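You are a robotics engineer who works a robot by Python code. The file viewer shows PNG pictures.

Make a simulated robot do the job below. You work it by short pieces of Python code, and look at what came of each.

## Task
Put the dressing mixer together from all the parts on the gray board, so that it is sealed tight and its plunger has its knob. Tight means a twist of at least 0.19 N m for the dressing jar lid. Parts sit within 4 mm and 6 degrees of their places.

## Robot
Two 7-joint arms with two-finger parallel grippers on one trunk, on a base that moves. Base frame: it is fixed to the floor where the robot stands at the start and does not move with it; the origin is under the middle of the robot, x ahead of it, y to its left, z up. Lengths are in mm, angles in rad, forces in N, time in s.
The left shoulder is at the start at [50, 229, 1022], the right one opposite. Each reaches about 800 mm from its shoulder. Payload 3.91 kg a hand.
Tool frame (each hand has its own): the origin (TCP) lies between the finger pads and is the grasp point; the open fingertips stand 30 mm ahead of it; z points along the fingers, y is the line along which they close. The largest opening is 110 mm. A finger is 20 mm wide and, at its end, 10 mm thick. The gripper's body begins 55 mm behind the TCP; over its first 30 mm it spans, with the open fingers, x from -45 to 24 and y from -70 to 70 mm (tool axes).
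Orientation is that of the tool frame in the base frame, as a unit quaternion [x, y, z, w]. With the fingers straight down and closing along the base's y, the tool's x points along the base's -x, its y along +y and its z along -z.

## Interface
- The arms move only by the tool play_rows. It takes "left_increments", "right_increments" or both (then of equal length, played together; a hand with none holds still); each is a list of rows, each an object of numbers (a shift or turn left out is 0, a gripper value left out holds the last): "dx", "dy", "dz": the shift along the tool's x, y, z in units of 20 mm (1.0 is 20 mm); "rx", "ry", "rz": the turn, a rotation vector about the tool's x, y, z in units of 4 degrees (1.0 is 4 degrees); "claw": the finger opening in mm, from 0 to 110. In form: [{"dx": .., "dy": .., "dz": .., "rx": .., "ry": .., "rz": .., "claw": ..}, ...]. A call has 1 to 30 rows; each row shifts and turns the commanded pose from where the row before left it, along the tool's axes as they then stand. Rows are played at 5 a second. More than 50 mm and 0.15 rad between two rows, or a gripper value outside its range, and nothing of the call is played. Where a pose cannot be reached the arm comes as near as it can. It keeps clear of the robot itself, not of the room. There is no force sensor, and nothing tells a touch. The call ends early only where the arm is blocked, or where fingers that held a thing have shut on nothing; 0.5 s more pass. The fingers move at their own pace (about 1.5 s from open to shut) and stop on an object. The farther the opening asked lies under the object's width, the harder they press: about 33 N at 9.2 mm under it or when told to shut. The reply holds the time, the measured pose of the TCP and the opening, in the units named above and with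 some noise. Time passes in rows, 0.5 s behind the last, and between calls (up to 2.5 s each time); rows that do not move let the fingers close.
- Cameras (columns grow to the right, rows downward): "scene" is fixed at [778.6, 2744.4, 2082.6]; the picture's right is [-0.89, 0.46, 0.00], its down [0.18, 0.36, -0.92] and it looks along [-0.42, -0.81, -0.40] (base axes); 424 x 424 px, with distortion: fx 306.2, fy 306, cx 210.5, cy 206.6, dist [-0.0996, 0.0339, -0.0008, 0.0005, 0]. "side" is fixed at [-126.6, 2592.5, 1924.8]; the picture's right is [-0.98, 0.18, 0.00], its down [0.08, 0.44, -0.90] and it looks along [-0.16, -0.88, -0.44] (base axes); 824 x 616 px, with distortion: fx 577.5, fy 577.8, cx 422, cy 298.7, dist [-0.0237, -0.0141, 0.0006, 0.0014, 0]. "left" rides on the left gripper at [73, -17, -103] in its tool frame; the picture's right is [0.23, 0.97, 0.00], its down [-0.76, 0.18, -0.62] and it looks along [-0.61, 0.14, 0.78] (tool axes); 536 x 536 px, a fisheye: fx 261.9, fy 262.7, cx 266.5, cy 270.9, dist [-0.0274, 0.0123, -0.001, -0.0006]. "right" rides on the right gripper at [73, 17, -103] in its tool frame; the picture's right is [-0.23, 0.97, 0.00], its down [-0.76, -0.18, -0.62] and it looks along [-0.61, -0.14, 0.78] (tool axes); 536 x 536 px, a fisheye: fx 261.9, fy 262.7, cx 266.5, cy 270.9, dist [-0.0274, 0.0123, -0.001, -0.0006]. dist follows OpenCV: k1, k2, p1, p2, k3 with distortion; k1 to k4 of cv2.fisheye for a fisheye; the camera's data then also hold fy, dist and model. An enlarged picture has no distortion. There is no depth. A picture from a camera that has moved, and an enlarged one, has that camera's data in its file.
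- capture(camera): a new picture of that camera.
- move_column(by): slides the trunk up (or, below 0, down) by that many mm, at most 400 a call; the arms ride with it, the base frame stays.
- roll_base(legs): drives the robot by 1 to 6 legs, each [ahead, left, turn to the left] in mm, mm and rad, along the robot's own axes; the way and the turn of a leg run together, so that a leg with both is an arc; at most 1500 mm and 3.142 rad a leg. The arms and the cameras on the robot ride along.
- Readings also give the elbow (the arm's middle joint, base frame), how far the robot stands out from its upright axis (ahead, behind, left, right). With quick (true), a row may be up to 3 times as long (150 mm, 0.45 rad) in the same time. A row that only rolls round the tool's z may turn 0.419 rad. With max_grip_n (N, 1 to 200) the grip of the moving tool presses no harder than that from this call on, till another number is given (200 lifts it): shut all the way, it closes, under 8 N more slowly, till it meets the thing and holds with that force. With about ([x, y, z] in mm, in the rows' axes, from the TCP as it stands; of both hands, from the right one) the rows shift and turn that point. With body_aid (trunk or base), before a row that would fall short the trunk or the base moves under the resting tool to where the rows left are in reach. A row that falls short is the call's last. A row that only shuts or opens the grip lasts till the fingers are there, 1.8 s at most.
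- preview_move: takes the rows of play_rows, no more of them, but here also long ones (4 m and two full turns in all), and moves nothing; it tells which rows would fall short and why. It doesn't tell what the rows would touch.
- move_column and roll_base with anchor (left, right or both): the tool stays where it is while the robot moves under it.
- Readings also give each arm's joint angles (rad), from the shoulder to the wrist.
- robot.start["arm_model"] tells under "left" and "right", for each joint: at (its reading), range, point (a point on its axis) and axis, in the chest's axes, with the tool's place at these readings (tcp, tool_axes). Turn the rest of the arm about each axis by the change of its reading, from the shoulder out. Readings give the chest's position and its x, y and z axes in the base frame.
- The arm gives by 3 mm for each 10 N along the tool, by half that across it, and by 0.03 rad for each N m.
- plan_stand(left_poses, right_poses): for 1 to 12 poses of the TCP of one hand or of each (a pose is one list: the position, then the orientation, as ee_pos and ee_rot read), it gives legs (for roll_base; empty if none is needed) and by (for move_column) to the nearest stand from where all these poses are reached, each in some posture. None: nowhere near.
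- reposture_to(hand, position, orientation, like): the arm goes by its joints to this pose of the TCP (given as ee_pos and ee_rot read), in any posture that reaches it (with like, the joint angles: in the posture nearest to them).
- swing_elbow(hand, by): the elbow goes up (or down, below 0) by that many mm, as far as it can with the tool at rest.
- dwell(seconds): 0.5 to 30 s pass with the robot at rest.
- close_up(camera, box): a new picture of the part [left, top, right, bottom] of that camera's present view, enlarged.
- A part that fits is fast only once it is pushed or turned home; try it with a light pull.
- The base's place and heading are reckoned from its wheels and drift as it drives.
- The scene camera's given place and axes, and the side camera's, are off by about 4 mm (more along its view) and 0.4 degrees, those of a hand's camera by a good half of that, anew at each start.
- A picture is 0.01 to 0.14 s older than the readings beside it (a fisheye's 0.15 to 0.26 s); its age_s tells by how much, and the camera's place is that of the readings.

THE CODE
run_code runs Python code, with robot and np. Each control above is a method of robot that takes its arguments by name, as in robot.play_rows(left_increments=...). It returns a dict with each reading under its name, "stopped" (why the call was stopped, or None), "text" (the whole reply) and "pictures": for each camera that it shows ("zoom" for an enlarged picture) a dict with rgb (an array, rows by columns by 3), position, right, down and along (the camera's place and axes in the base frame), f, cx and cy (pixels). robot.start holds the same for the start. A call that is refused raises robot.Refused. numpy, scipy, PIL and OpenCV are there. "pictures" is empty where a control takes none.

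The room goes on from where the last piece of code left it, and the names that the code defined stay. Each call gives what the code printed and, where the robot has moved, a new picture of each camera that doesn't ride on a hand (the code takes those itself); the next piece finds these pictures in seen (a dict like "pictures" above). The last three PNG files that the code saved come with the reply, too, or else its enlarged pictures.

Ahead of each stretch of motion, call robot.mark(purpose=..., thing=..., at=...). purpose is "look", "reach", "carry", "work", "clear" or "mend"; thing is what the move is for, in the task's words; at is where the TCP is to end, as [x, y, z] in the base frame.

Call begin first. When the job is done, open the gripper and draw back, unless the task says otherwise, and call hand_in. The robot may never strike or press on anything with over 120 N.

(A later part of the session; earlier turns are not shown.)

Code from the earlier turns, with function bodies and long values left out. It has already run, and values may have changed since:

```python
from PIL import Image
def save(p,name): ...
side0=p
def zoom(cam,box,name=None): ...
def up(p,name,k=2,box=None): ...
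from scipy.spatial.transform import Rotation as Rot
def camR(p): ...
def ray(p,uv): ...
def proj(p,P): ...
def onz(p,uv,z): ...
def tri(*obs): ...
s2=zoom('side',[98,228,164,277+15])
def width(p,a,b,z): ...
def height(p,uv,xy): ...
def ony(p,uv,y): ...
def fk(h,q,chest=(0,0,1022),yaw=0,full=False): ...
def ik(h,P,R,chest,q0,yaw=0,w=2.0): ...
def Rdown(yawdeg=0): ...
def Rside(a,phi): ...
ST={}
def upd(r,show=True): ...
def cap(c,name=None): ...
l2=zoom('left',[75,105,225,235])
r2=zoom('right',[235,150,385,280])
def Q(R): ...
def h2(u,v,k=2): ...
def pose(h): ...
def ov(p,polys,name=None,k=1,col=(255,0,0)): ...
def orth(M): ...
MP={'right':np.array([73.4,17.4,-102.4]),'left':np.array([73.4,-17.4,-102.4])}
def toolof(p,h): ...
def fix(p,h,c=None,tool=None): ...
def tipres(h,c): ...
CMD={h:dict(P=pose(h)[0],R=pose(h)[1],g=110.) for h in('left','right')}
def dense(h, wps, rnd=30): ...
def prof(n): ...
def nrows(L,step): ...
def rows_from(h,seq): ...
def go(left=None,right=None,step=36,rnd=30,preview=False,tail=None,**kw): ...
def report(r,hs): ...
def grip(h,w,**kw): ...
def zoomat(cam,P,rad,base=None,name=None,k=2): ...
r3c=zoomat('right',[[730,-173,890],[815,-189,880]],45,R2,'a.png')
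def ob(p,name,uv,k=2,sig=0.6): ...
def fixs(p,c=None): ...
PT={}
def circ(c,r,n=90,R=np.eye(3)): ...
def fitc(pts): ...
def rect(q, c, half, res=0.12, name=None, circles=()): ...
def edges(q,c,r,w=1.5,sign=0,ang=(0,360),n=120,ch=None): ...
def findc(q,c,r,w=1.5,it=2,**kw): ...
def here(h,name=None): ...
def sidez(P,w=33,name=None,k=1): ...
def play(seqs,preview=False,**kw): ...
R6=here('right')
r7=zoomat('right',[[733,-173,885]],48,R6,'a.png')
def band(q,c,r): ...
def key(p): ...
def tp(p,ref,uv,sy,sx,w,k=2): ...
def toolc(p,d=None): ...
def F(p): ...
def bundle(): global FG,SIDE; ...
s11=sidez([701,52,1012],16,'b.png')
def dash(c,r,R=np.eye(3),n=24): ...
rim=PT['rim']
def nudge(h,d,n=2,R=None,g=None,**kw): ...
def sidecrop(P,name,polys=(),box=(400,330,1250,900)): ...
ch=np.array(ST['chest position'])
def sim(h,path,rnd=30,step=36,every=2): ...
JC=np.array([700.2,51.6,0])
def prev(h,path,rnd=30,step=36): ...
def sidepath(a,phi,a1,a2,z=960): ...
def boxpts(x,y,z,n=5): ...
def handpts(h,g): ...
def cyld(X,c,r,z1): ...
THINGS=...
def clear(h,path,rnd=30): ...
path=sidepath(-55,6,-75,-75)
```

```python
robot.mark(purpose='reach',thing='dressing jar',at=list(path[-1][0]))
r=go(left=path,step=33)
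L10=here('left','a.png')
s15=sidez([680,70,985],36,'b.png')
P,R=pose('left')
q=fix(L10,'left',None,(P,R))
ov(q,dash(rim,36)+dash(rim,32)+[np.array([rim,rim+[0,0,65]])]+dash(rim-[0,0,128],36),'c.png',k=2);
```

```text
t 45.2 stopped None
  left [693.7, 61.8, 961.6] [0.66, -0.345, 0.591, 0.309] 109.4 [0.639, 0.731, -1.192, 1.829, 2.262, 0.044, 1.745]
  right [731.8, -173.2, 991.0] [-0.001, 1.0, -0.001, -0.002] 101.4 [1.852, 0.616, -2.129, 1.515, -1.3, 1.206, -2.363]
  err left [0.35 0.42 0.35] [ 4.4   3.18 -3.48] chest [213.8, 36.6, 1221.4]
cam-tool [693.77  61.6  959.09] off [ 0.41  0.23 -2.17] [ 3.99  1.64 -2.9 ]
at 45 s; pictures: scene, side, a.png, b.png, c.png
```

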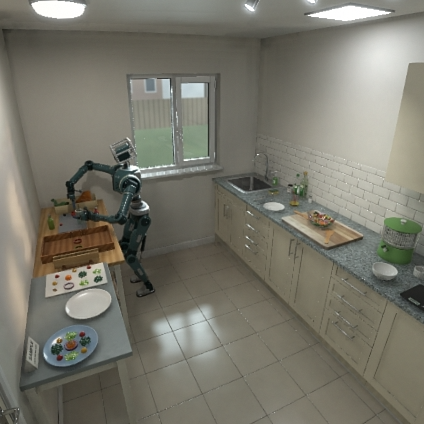

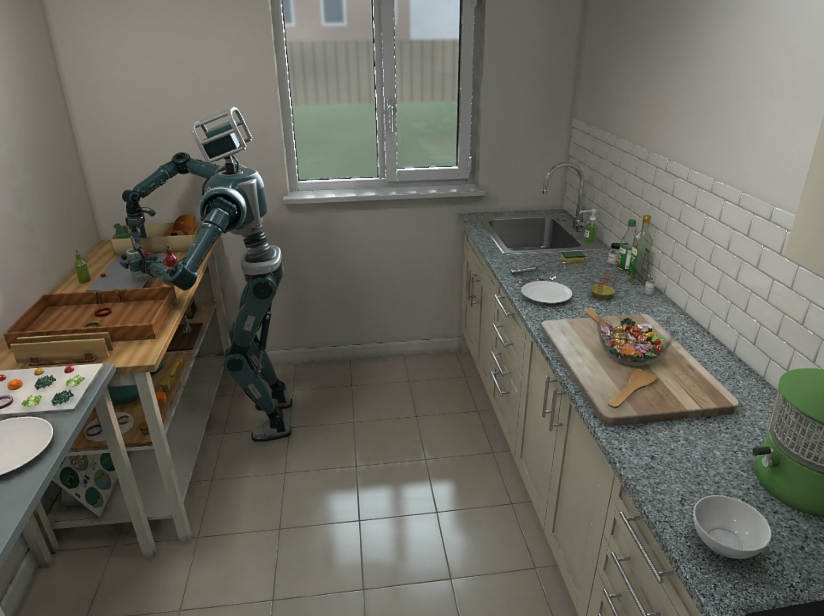

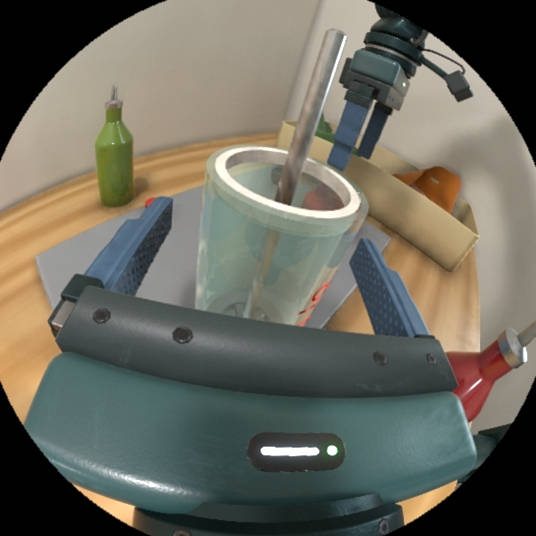

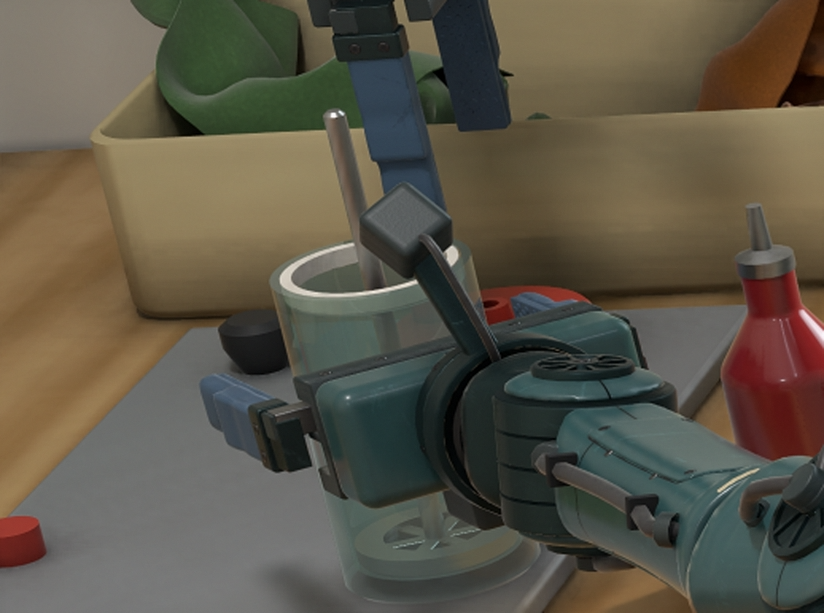

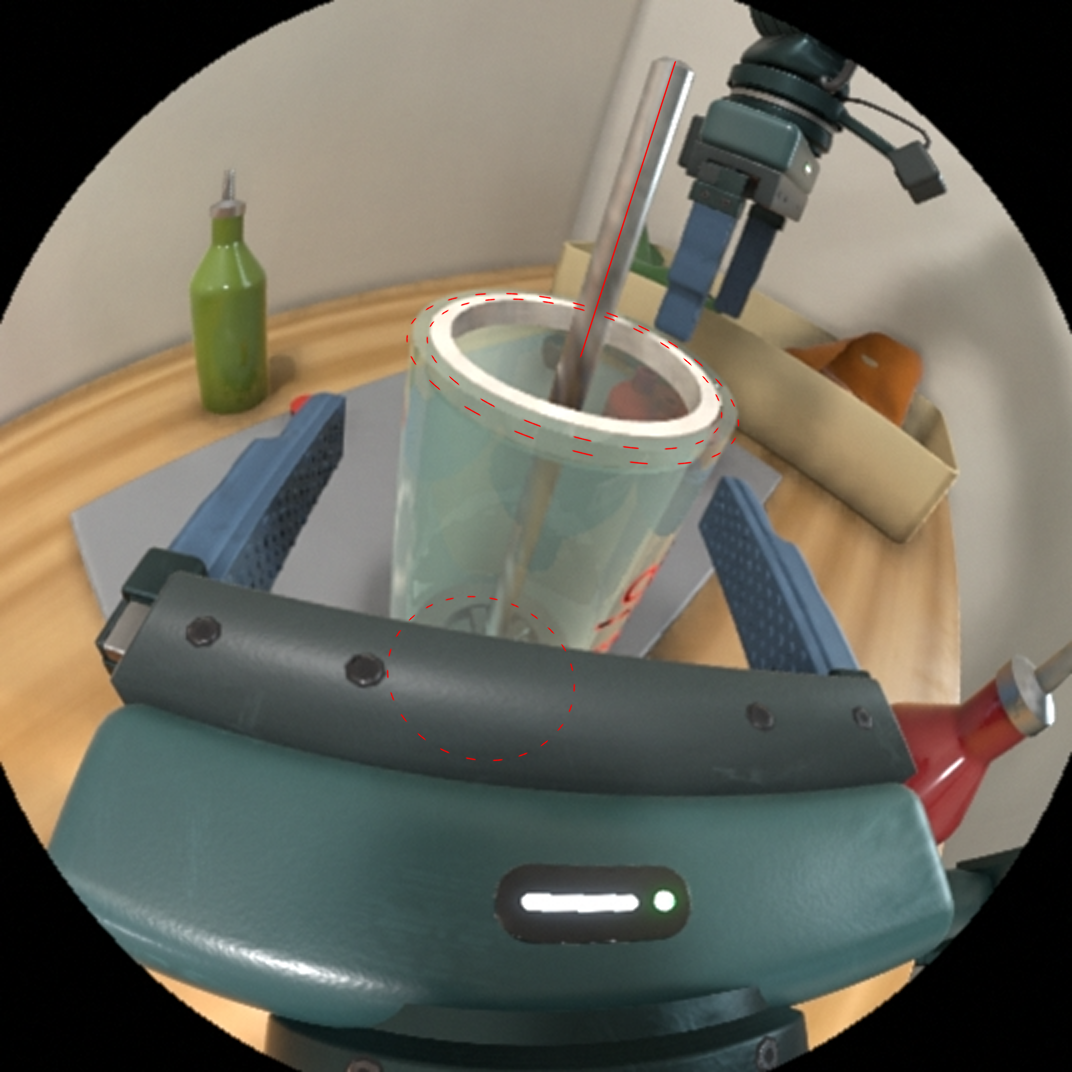

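```python
robot.mark(purpose='reach',thing='dressing jar',at=list(CMD['left']['P']))
r=grip('left',0,max_grip_n=28)
L11=here('left'); R7=here('right')
r8=zoomat('right',[[731,-173,890]],48,R7)
P,R=toolc(R7)
for z in (896,898,900):
    print(z,'hole',findc(F(r8),[731,-172.7,z],4.4,w=1.5,ch=(1,0,0)),'boss',findc(F(r8),[731,-172.7,z],8,w=1.2,ch=(0,-1,-1)))
print('spout',findc(F(r8),[756.3,-180.4,905.9],4.6,w=1.5,ch=(1,0,0)),findc(F(r8),[756.3,-180.4,905.9],7.6,w=1.2))
print('top',findc(F(r8),[731,-172.7,891],38.5,w=1.2,ch=(0,-1,-1),ang=(90,270)),findc(F(r8),[731,-172.7,888],40.3,w=1.2,ch=(-1,.5,.5)))
c=np.array([730.3,-172.9,0])
ov(F(s2),dash(PT['boss'],8,n=8)+dash(np.r_[PT['boss'][:2],891.5],38.3)+dash(np.r_[PT['boss'][:2],872.4],40.3),'b.png',k=3); Image.open('b.png').crop((1300,600,2100,1100)).save('b.png')
up(r8,'a.png',2)
```

```text
t 46.5 stopped None
  left [693.8, 60.9, 962.4] [0.659, -0.346, 0.591, 0.31] 70.8 [0.641, 0.73, -1.194, 1.829, 2.26, 0.045, 1.745]
  right [731.7, -173.3, 991.0] [-0.001, 1.0, 0.0, -0.002] 101.4 [1.852, 0.616, -2.129, 1.515, -1.3, 1.206, -2.363]
  err left [ 0.45 -0.48  1.15] [ 3.66  2.06 -6.67] chest [213.8, 36.5, 1221.4]
cam-tool [692.94  61.47 961.06] off [-0.42  0.1  -0.19] [ 3.4   1.03 -4.97]
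cam-tool [ 731.54 -172.26  990.87] off [ 0.54 -0.26  0.87] [-0.98  4.79  1.9 ]
896 hole (array([ 731.91, -173.4 ,  896.  ]), np.float64(4.61), np.float64(0.01), 120) boss (array([ 731.86, -173.4 ,  896.  ]), np.float64(8.21), np.float64(0.02), 120)
898 hole (array([ 731.16, -173.25,  898.  ]), np.float64(4.56), np.float64(0.01), 120) boss (array([ 731.12, -173.25,  898.  ]), np.float64(8.12), np.float64(0.02), 120)
900 hole (array([ 730.41, -173.1 ,  900.  ]), np.float64(4.52), np.float64(0.01), 120) boss (array([ 730.37, -173.1 ,  900.  ]), np.float64(8.04), np.float64(0.02), 120)
spout (array([ 756.45, -180.93,  905.9 ]), np.float64(4.97), np.float64(0.02), 120) (array([ 756.41, -180.92,  905.9 ]), np.float64(8.13), np.float64(0.02), 110)
top (array([ 731.11, -173.23,  891.  ]), np.float64(39.44), np.float64(0.02), 120) (array([ 731.07, -173.21,  888.  ]), np.float64(41.46), np.float64(0.03), 114)
at 47 s; pictures: scene, side, b.png, a.png
```

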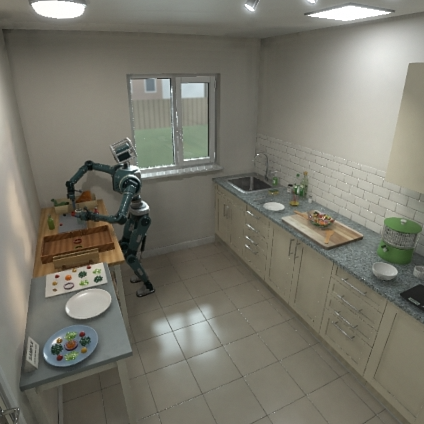

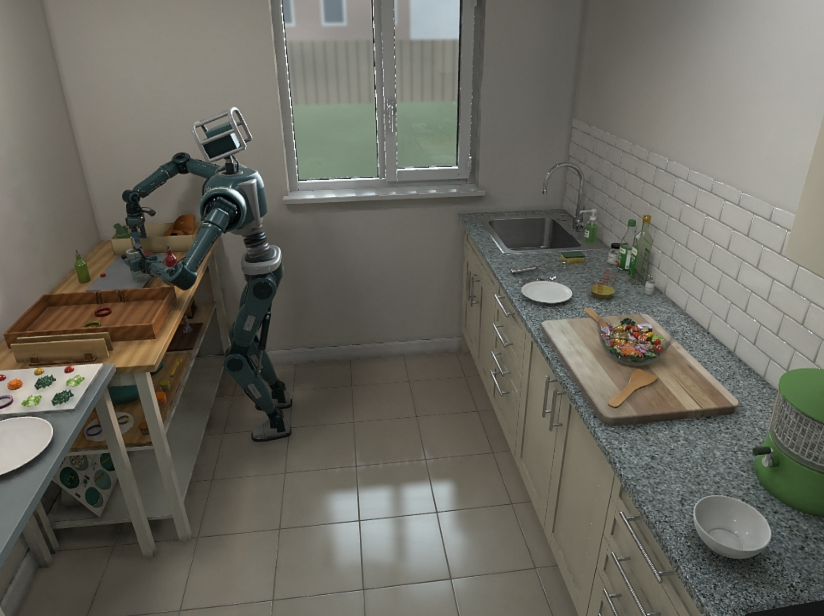

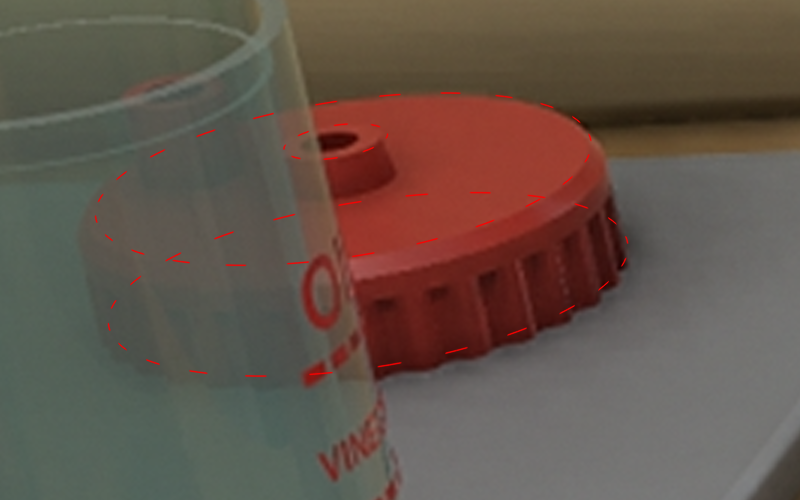

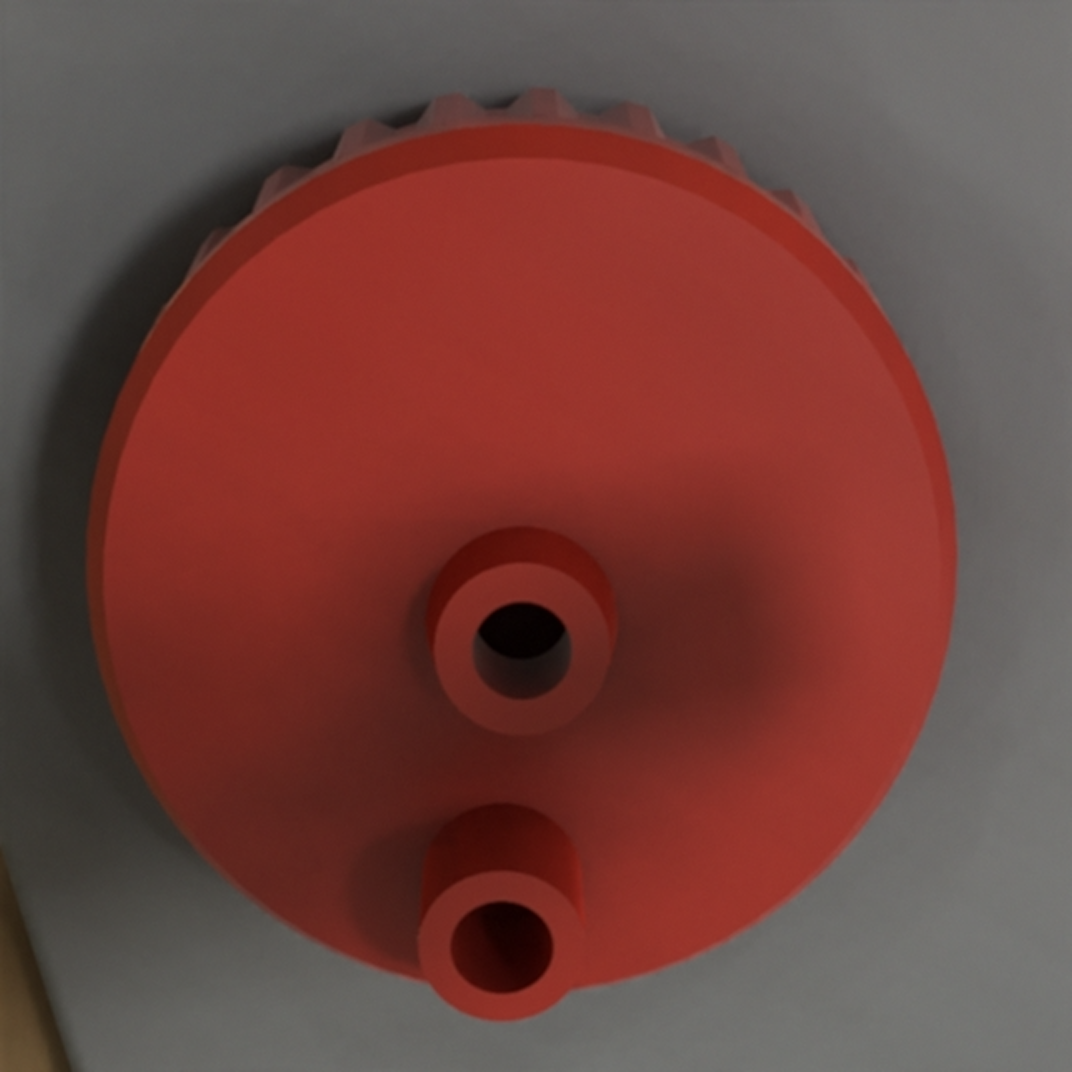

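```python
def tilt(R,mrad): return Rot.from_rotvec(np.array(mrad)/1000).as_matrix()@R
robot.mark(purpose='reach',thing='dressing jar lid',at=[730,-172.5,907])
r=go(right=[((729.8,-172.5,923),tilt(Rdown(0),[1,-4.5,0]),102)],step=24)
R8=here('right')
r9=zoomat('right',[[731,-173,893]],56,R8,'a.png')
def T(p):
    # picture in its own tool frame, turned so that z is up like the base frame at this stop
    h=p['hand']; return fix(p,h,None,(CMD[h]['P'],CMD[h]['R']))
q=T(r9)
for z in (896,898,900):
    print(z,'hole',findc(q,[730,-172.7,z],4.5,w=2.5,it=3,ch=(1,0,0)))
s16=sidez([731,-173,900],16,'b.png')
l12=zoomat('left',[[731,-173,910]],75,L11,'c.png')
```

```text
t 48.0 stopped None
  left [694.0, 61.2, 962.4] [0.66, -0.345, 0.591, 0.31] 70.5 [0.639, 0.73, -1.192, 1.829, 2.26, 0.044, 1.745]
  right [729.7, -174.8, 924.1] [-0.002, 1.0, 0.0, 0.003] 101.4 [1.717, 0.595, -2.155, 1.477, -1.386, 1.084, -2.344]
  err right [-0.1 -2.3  1.1] [-1.01 -1.5   4.  ] chest [213.7, 36.5, 1221.4]
cam-tool [ 730.02 -174.32  921.64] off [ 0.22 -1.82 -1.36] [ 1.53 -2.02  2.95]
896 hole (array([ 729.31, -172.56,  896.  ]), np.float64(4.5), np.float64(0.02), 120)
898 hole (array([ 728.17, -172.35,  898.  ]), np.float64(4.43), np.float64(0.02), 120)
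900 hole (array([ 727.04, -172.13,  900.  ]), np.float64(4.36), np.float64(0.02), 120)
at 48 s; pictures: scene, side, a.png, b.png, c.png
```

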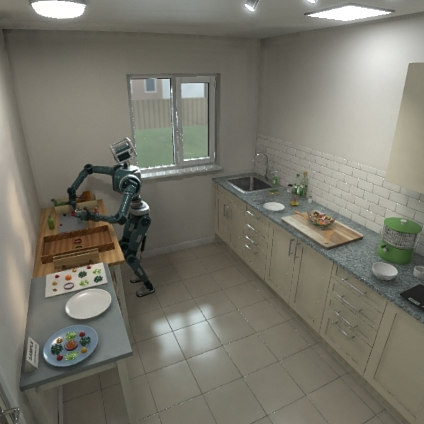

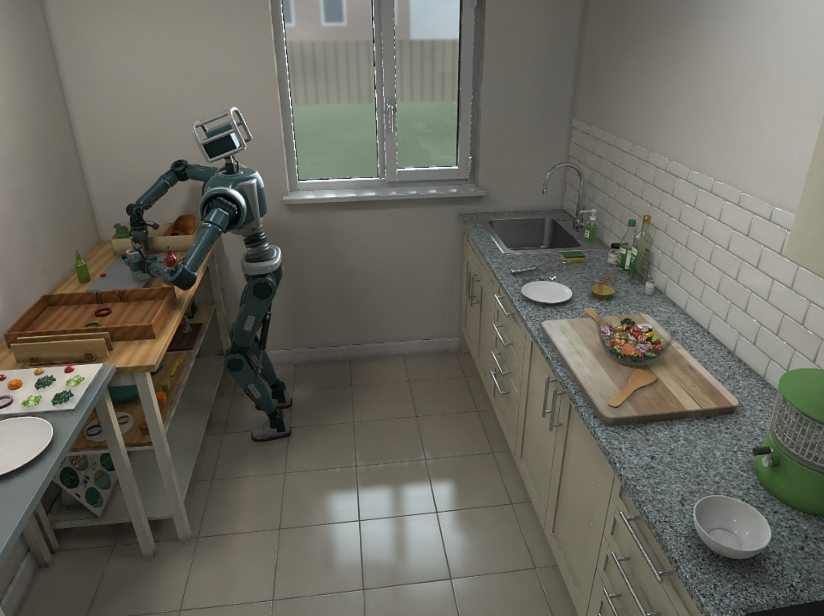

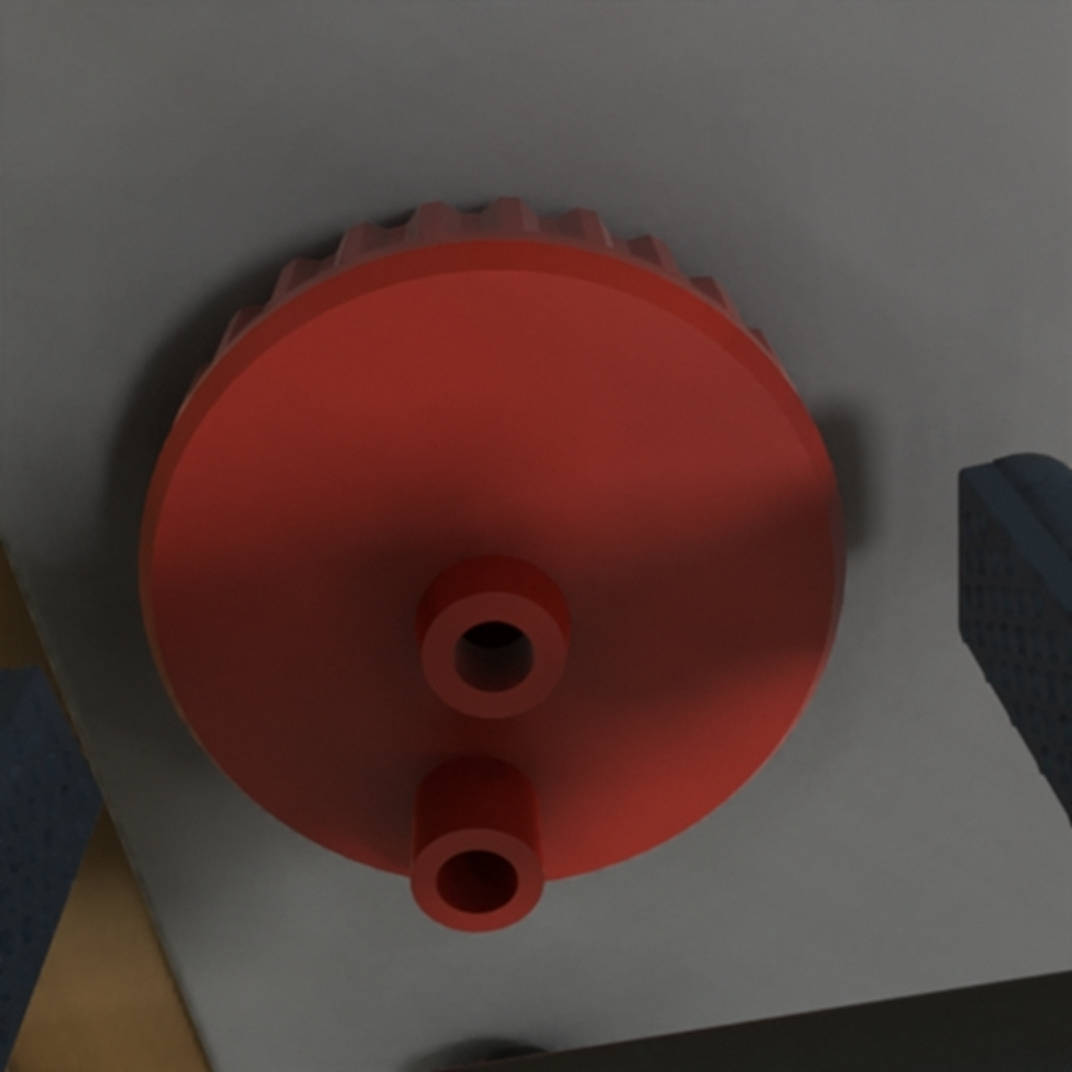

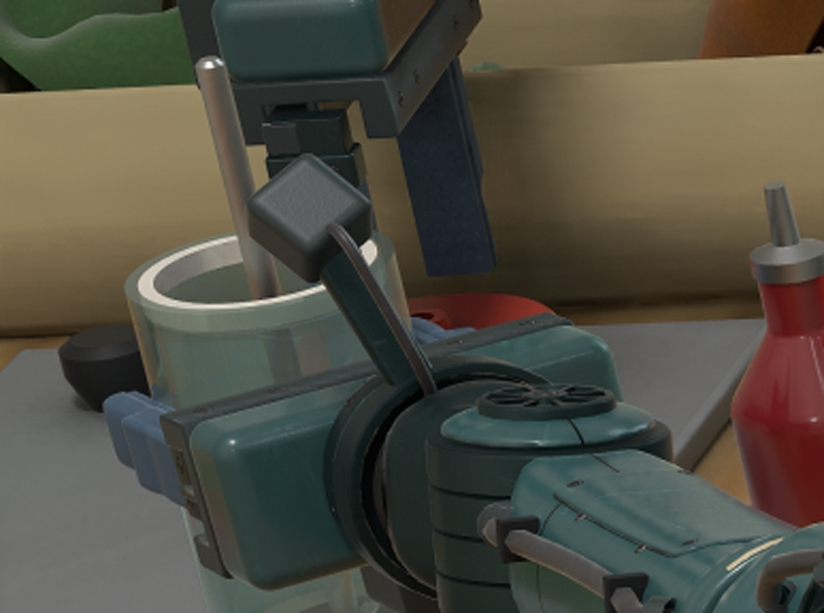

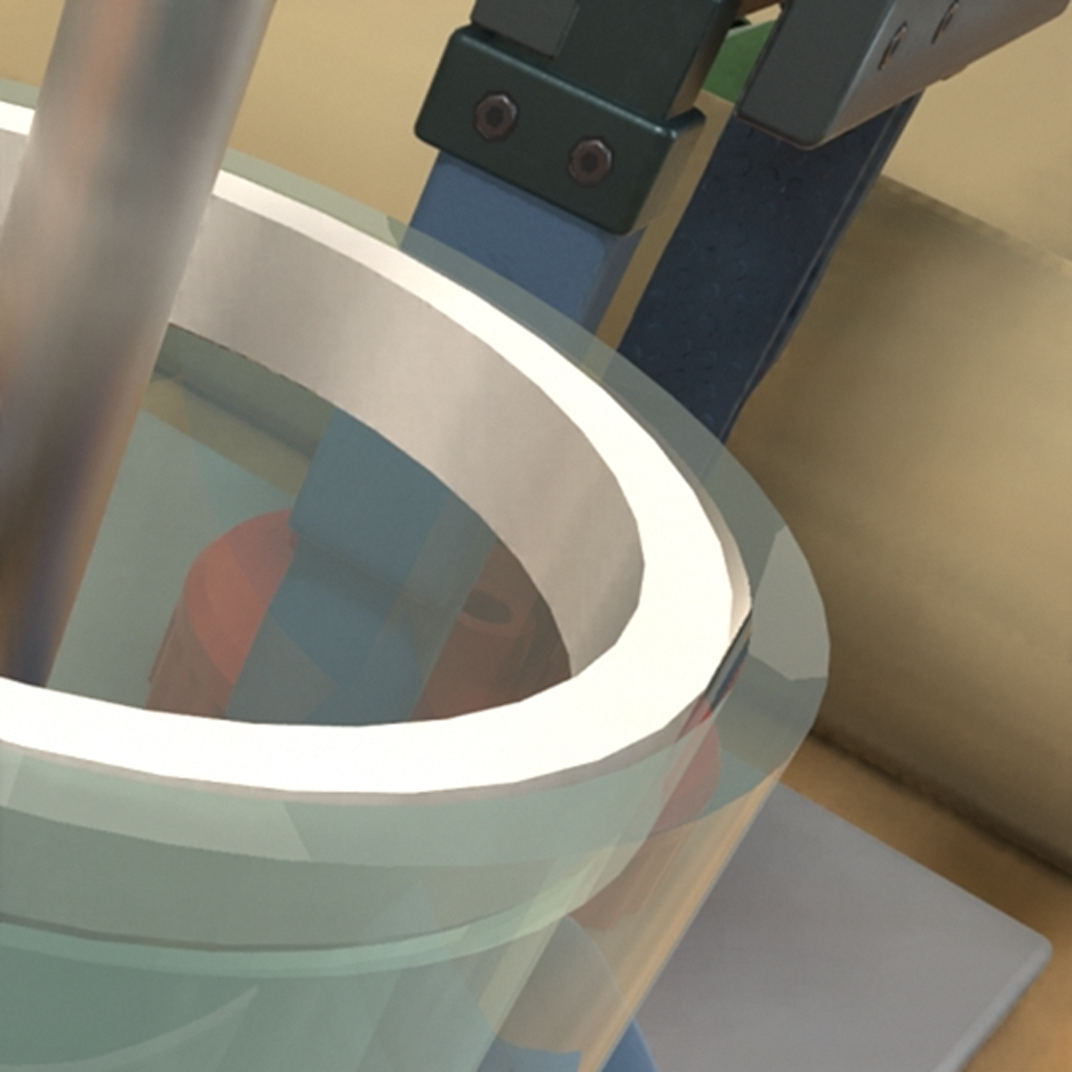

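```python
def TF(p):
    # frame with origin at the TCP, axes like a fingers-down hand of yaw 0 (z up)
    return fix(p,p['hand'],None,(np.zeros(3),Rdown(0)))
for p,z in ((r8,-100),(r9,-32)):
    a=findc(TF(p),[0,0,z],39.2,w=1.6,it=3,ch=(0,-1,-1),ang=(90,270)); b=findc(TF(p),a[0]-[0,0,3],41.3,w=1.5,it=3,ch=(-1,.5,.5)); c=findc(TF(p),a[0]+[0,0,7],4.5,w=1.5,ch=(1,0,0)); d=findc(TF(p),c[0],8.0,w=0.6,ch=(0,-1,-1)); print(a,b,c,d,sep='\n'); print()
print(onz(TF(r9),h2(959,471),-30),onz(TF(r9),h2(959,636),-30),onz(TF(r9),h2(40,667),-30),onz(TF(r9),h2(103,807),-30))
print(tri((F(r9),h2(494,656)),(F(l12),h2(486,606))),tri((F(r9),h2(494,656)),(F(s16),(428,315))),toolc(r9)[0])
P,R=toolc(r9); print(proj(F(s16),[P+R@np.array([s*9.7,-51.7,30]) for s in(-1,1)]))
```

```text
(array([   0.05,   -0.88, -100.  ]), np.float64(39.45), np.float64(0.02), 120)
(array([   0.1 ,   -0.86, -103.  ]), np.float64(41.53), np.float64(0.03), 115)
(array([  0.11,  -0.9 , -93.  ]), np.float64(4.57), np.float64(0.01), 120)
(array([  0.07,  -0.9 , -93.  ]), np.float64(8.14), np.float64(0.03), 120)

(array([ -1.09,  -0.06, -32.  ]), np.float64(39.12), np.float64(0.1), 105)
(array([ -1.75,   0.07, -35.  ]), np.float64(40.56), np.float64(0.05), 112)
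(array([ -1.73,   0.13, -25.  ]), np.float64(4.42), np.float64(0.02), 120)
(array([ -1.78,   0.14, -25.  ]), np.float64(7.93), np.float64(0.03), 117)

[ -9.56  51.64 -30.  ] [ 10.33  51.6  -30.  ] [ -9.42 -51.54 -30.  ] [ 10.89 -52.26 -30.  ]
(array([ 728.79, -173.99,  897.68]), [0.9, 0.9]) (array([ 728.62, -173.9 ,  897.62]), [0.7, 0.7]) [ 730.02 -174.32  921.64]
[[436.9  276.54]
 [500.05 272.66]]
at 48 s; pictures: none, as the robot has not moved
```

```python
P,R=toolc(r8); print(proj(F(s15),[P+R@np.array([s*9.7,-51.7,30]) for s in(-1,1)]),'seen (458,131),(510,128); mm/px',3100/s15['f'])
a=findc(TF(r7),[0,0,-103],41.3,w=1.5,it=3,ch=(-1,.5,.5)); print(a)
for rad in (46,50,62,75):
    p=zoomat('right',[[731,-173,893]],rad,R8); print(rad,p['f'],findc(TF(p),[-1.7,0,-35],40.6,w=1.5,it=3,ch=(-1,.5,.5)))
for p,z in((R6,-103),(R7,-103),(R8,-35)): print(findc(TF(p),[-1,0,z],41,w=2.5,it=3,ch=(-1,.5,.5)))
for p in (r2,l2,r3c): print(findc(F(p),[731,-173,888],41,w=2.5,it=3,ch=(-1,.5,.5),ang=(-150,30)))
```

```text
[[461.44 125.86]
 [509.07 122.64]] seen (458,131),(510,128); mm/px 0.4825804041221707
(array([  -0.77,   -0.71, -103.  ]), np.float64(41.23), np.float64(0.04), 115)
46 839.7 (array([ -1.68,   0.07, -35.  ]), np.float64(40.59), np.float64(0.05), 112)
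50 765.2 (array([ -1.72,   0.07, -35.  ]), np.float64(40.57), np.float64(0.04), 112)
62 593.7 (array([ -1.76,   0.02, -35.  ]), np.float64(40.56), np.float64(0.07), 113)
75 456.8 (array([ -1.81,   0.  , -35.  ]), np.float64(40.56), np.float64(0.08), 113)
(array([  -1.75,   -0.87, -103.  ]), np.float64(41.11), np.float64(0.22), 116)
(array([  -0.87,   -1.12, -103.  ]), np.float64(41.35), np.float64(0.21), 116)
(array([ -2.45,  -0.12, -35.  ]), np.float64(40.44), np.float64(0.19), 112)
(array([ 731.33, -172.59,  888.  ]), np.float64(41.18), np.float64(0.18), 117)
(array([ 732.22, -173.33,  888.  ]), np.float64(40.49), np.float64(0.18), 112)
(array([ 731.6 , -172.75,  888.  ]), np.float64(40.92), np.float64(0.07), 120)
at 48 s; pictures: 146_zoom.png, 147_zoom.png, 148_zoom.png
```

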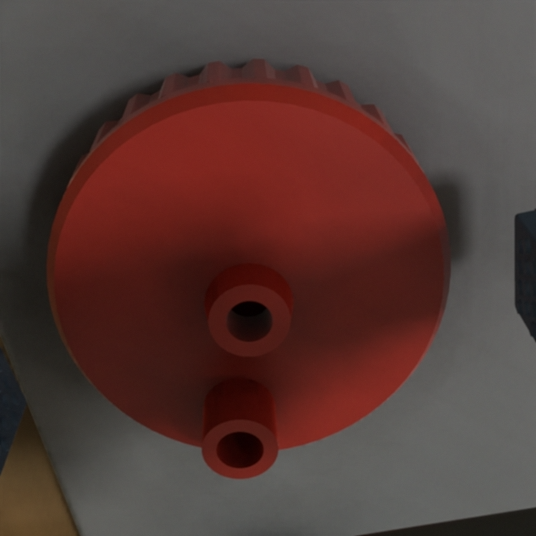

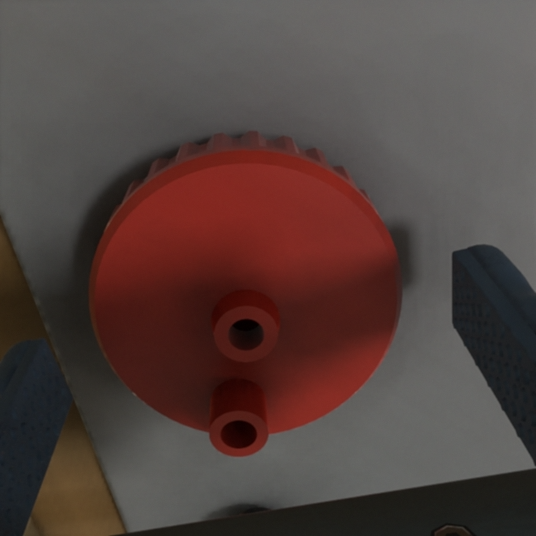

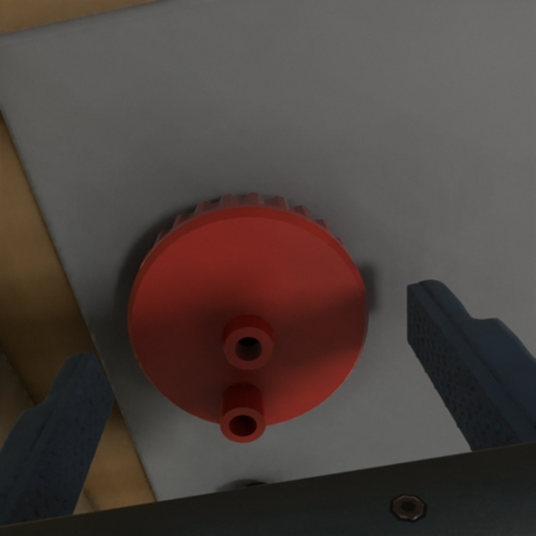

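```python
robot.mark(purpose='reach',thing='dressing jar lid',at=[728.9,-172.4,907])
r=go(right=[((728.9,-172.4,907),tilt(Rdown(0),[0,0.5,0]),102)],step=10,tail={'right':0},max_grip_n=20)
R9=here('right')
r10=zoomat('right',[[730,-173,893]],50,R9,'a.png')
def lidfit(p,z=-19,c0=(0,0)):
    b=findc(TF(p),[c0[0],c0[1],z],40.9,w=2,it=3,ch=(-1,.5,.5)); c=findc(TF(p),b[0]+[0,0,10],4.5,w=1.5,ch=(1,0,0)); print(b,c); return b,c
lidfit(r10)
l13=zoomat('left',[[701,52,1060]],14,None,'b.png')
```

```text
t 50.0 stopped None
  left [694.0, 61.3, 962.4] [0.659, -0.345, 0.592, 0.31] 70.5 [0.639, 0.73, -1.192, 1.829, 2.26, 0.044, 1.745]
  right [728.3, -173.5, 906.9] [-0.001, 1.0, 0.0, -0.002] 81.3 [1.682, 0.581, -2.157, 1.454, -1.395, 1.066, -2.347]
  err right [-0.6 -1.1 -0.1] [0.  3.5 2. ] chest [213.7, 36.5, 1221.4]
cam-tool [ 731.04 -172.26  906.72] off [ 2.14  0.14 -0.28] [-0.58  0.78  4.13]
(array([  1.74,  -0.15, -19.  ]), np.float64(41.65), np.float64(0.13), 111) (array([ 1.6 , -0.18, -9.  ]), np.float64(4.56), np.float64(0.02), 120)
at 50 s; pictures: scene, side, a.png, b.png
```

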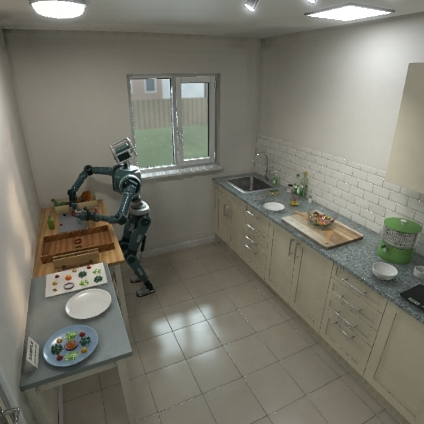

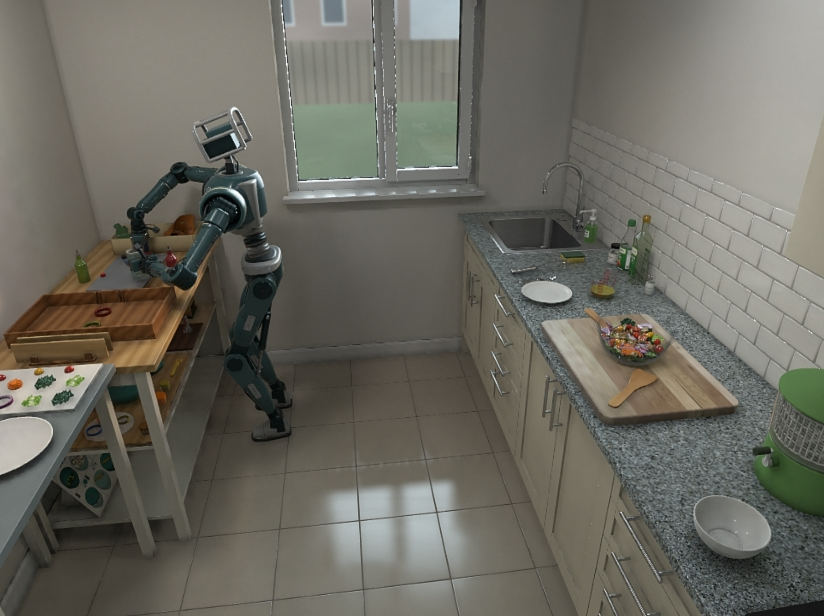

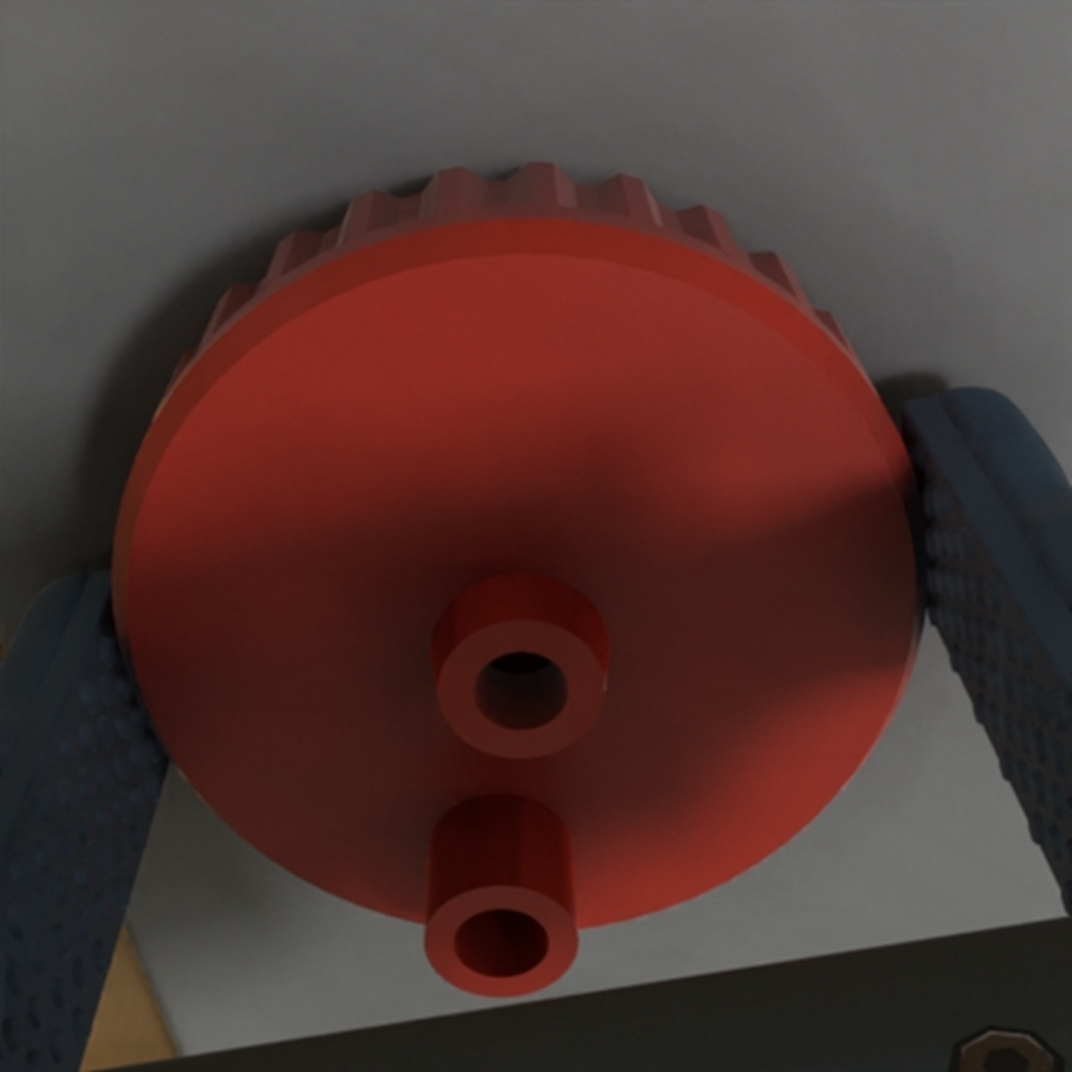

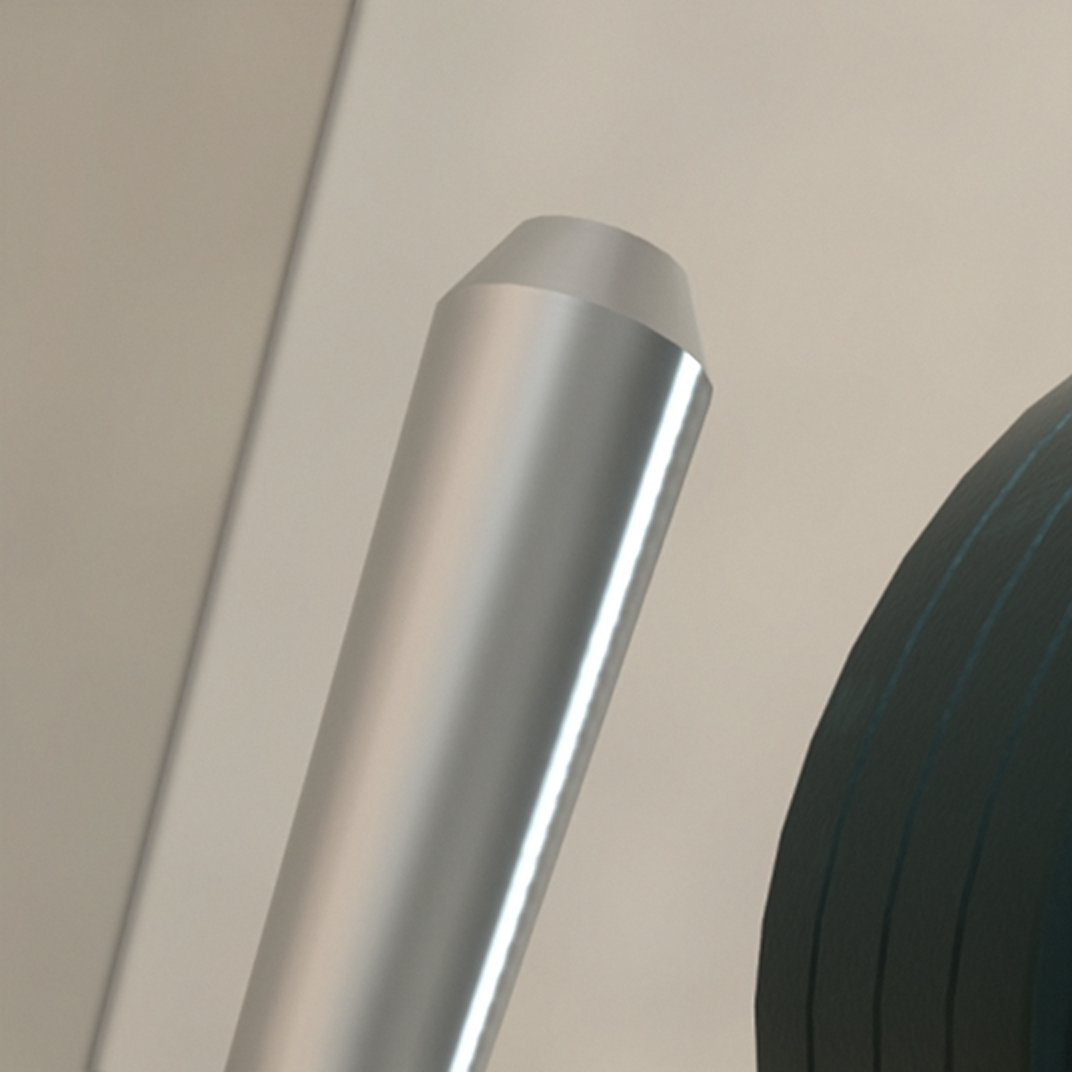

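```python
Rj=lambda y: tilt(Rdown(y),[1,2,0])
path=[((727,-165,1020),Rdown(10)),((715,-70,1128),Rdown(30)),((700.3,52,1128),Rj(50)),((700.3,52,1104),Rj(50))]
clear('right',path,rnd=45); print(prev('right',path,rnd=45))
robot.mark(purpose='carry',thing='dressing jar lid',at=[700.3,52,1022])
r=go(right=path,rnd=45,step=32)
R10=here('right','a.png'); L12=here('left')
l14=zoomat('left',[[701,52,1060],[701,52,1010]],44,L12,'b.png')
s17=sidez([701,52,1045],16,'c.png')
```

```text
{'jar': 73, 'rod': 33, 'red': 124, 'redtop': 110, 'green': 204, 'greentop': 205} zmin 877 other hand 41
(14, 'every row is in reach')
t 53.5 stopped None
  left [694.1, 61.4, 962.4] [0.659, -0.345, 0.592, 0.309] 70.5 [0.641, 0.731, -1.192, 1.829, 2.26, 0.044, 1.745]
  right [701.5, 50.6, 1106.7] [-0.422, 0.907, 0.002, 0.0] 81.3 [1.93, 0.124, -1.847, 1.323, -1.166, 1.447, -2.887]
  err right [ 1.2 -1.4  2.7] [ 2.62 -0.31 -1.71] chest [212.7, 37.2, 1220.6]
cam-tool [ 702.07   51.46 1104.37] off [ 1.77 -0.54  0.37] [ 1.72 -1.16 -0.97]
cam-tool [693.29  61.92 961.13] off [-0.07  0.55 -0.12] [ 2.74  0.66 -4.75]
at 53 s; pictures: scene, side, a.png, b.png, c.png
```

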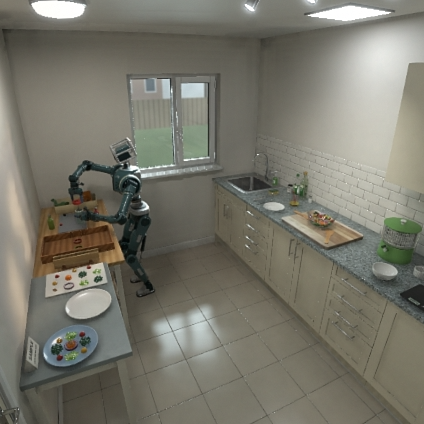

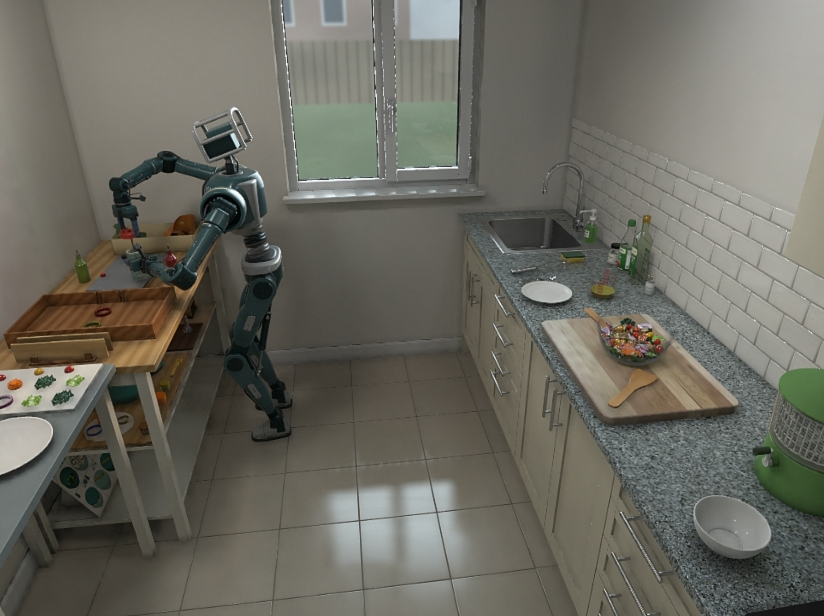

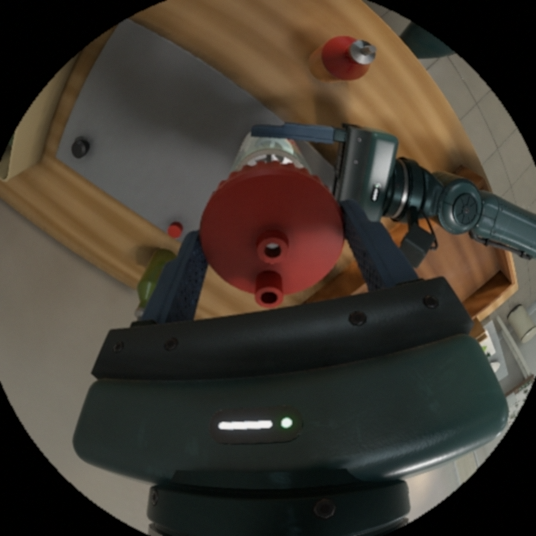

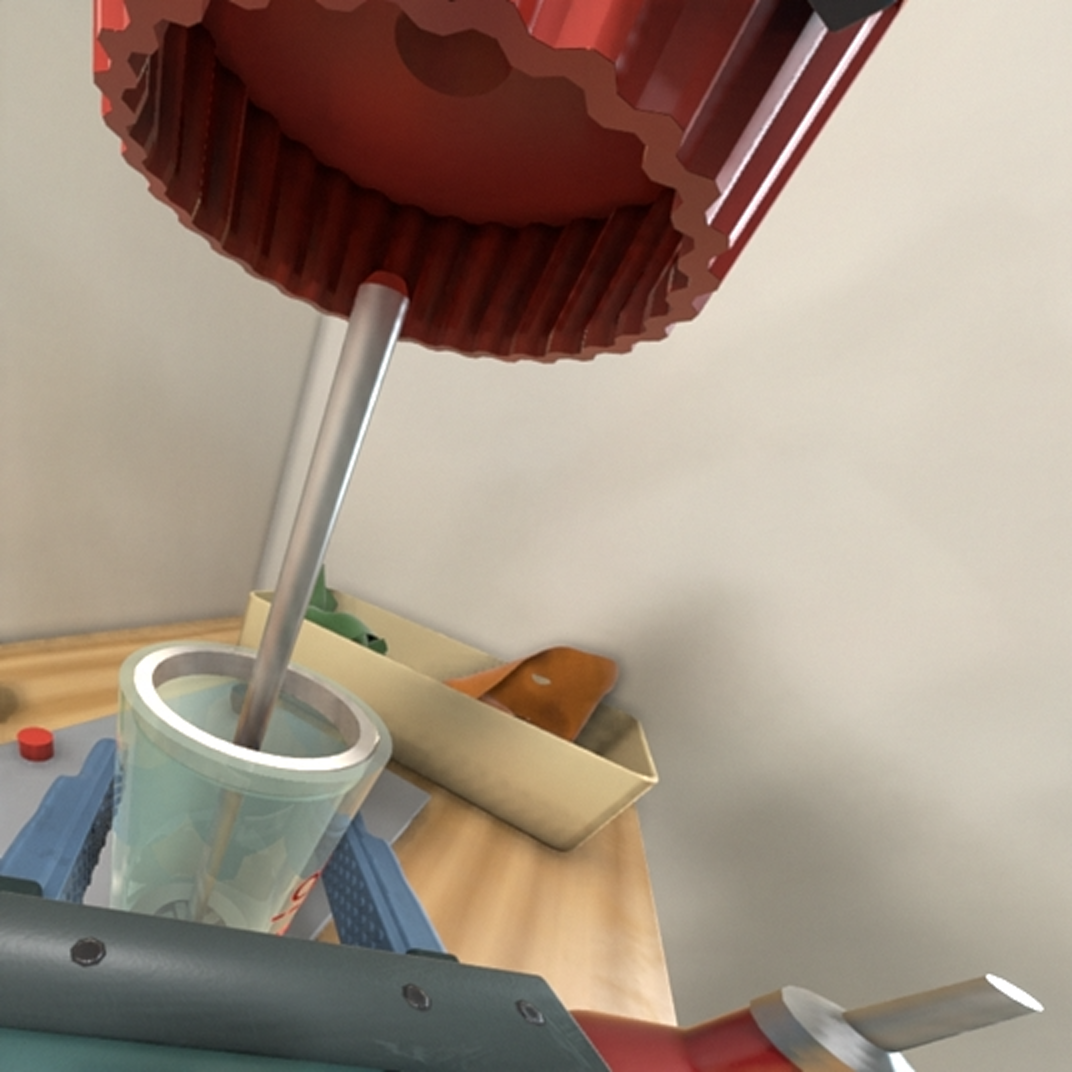

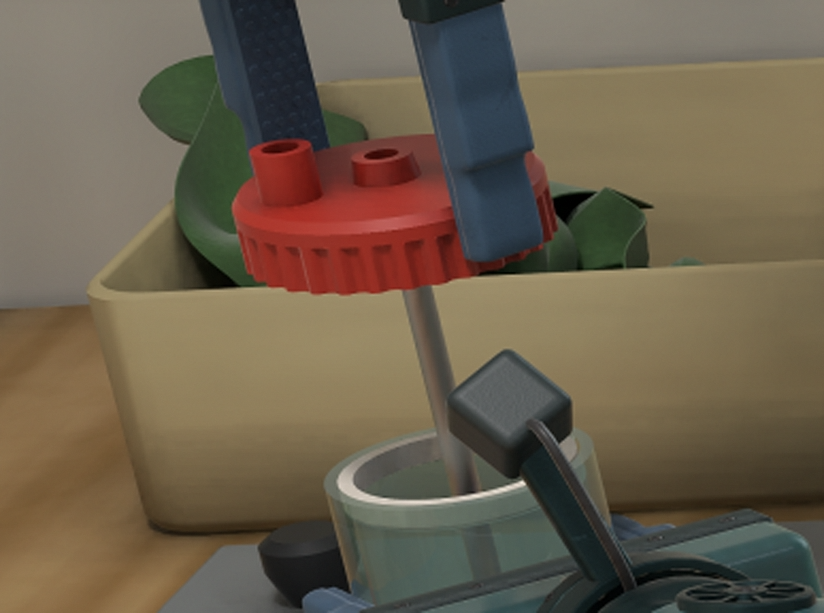

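```python
LP=(np.array([693.9,61.4,961.5]),tilt(CMD['left']['R'],[3.2,1.2,-5.3]))
def FL(p): return fix(p,'left',None,LP)
r11=zoomat('right',[[701,52,1000],[701,52,1085]],38,R10,'a.png')
lidfit(r11,-17.8)
# rod top and rim in the side view (after the jar was gripped)
rt=onz(F(s16),(209,62),1066.0); print('rod top side',rt, 'before',onz(F(s11),(380.5,151),1066))
ov(F(s17),dash(rim,36)+[np.array([rim,rim+[0,0,100]])]+dash(rim+[0,0,96],8,n=8)+dash(rim+[0,0,89],39.3),'b.png',k=2); Image.open('b.png').crop((400,200,1300,1100)).save('b.png')
ov(FL(l14),dash(rim,36)+dash(rim,28)+[np.array([rim,rim+[0,0,85]])]+dash(rim+[0,0,85],5.5,n=8)+dash(rim+[0,0,69],41.2)+dash(rim+[0,0,63],4,n=8),'c.png',k=2);
P,R=toolc(R10); print(P)
ov(F(r11),dash(rim,36)+dash(rim,32.1)+dash(rim,28),'a.png',k=2);
```

```text
(array([  0.59,   0.15, -17.8 ]), np.float64(41.25), np.float64(0.41), 87) (array([ 0.87, -0.04, -7.8 ]), np.float64(4.49), np.float64(0.04), 120)
rod top side [ 699.93   56.83 1066.  ] before [ 699.35   56.02 1066.  ]
[ 702.07   51.46 1104.37]
at 53 s; pictures: b.png, c.png, a.png
```

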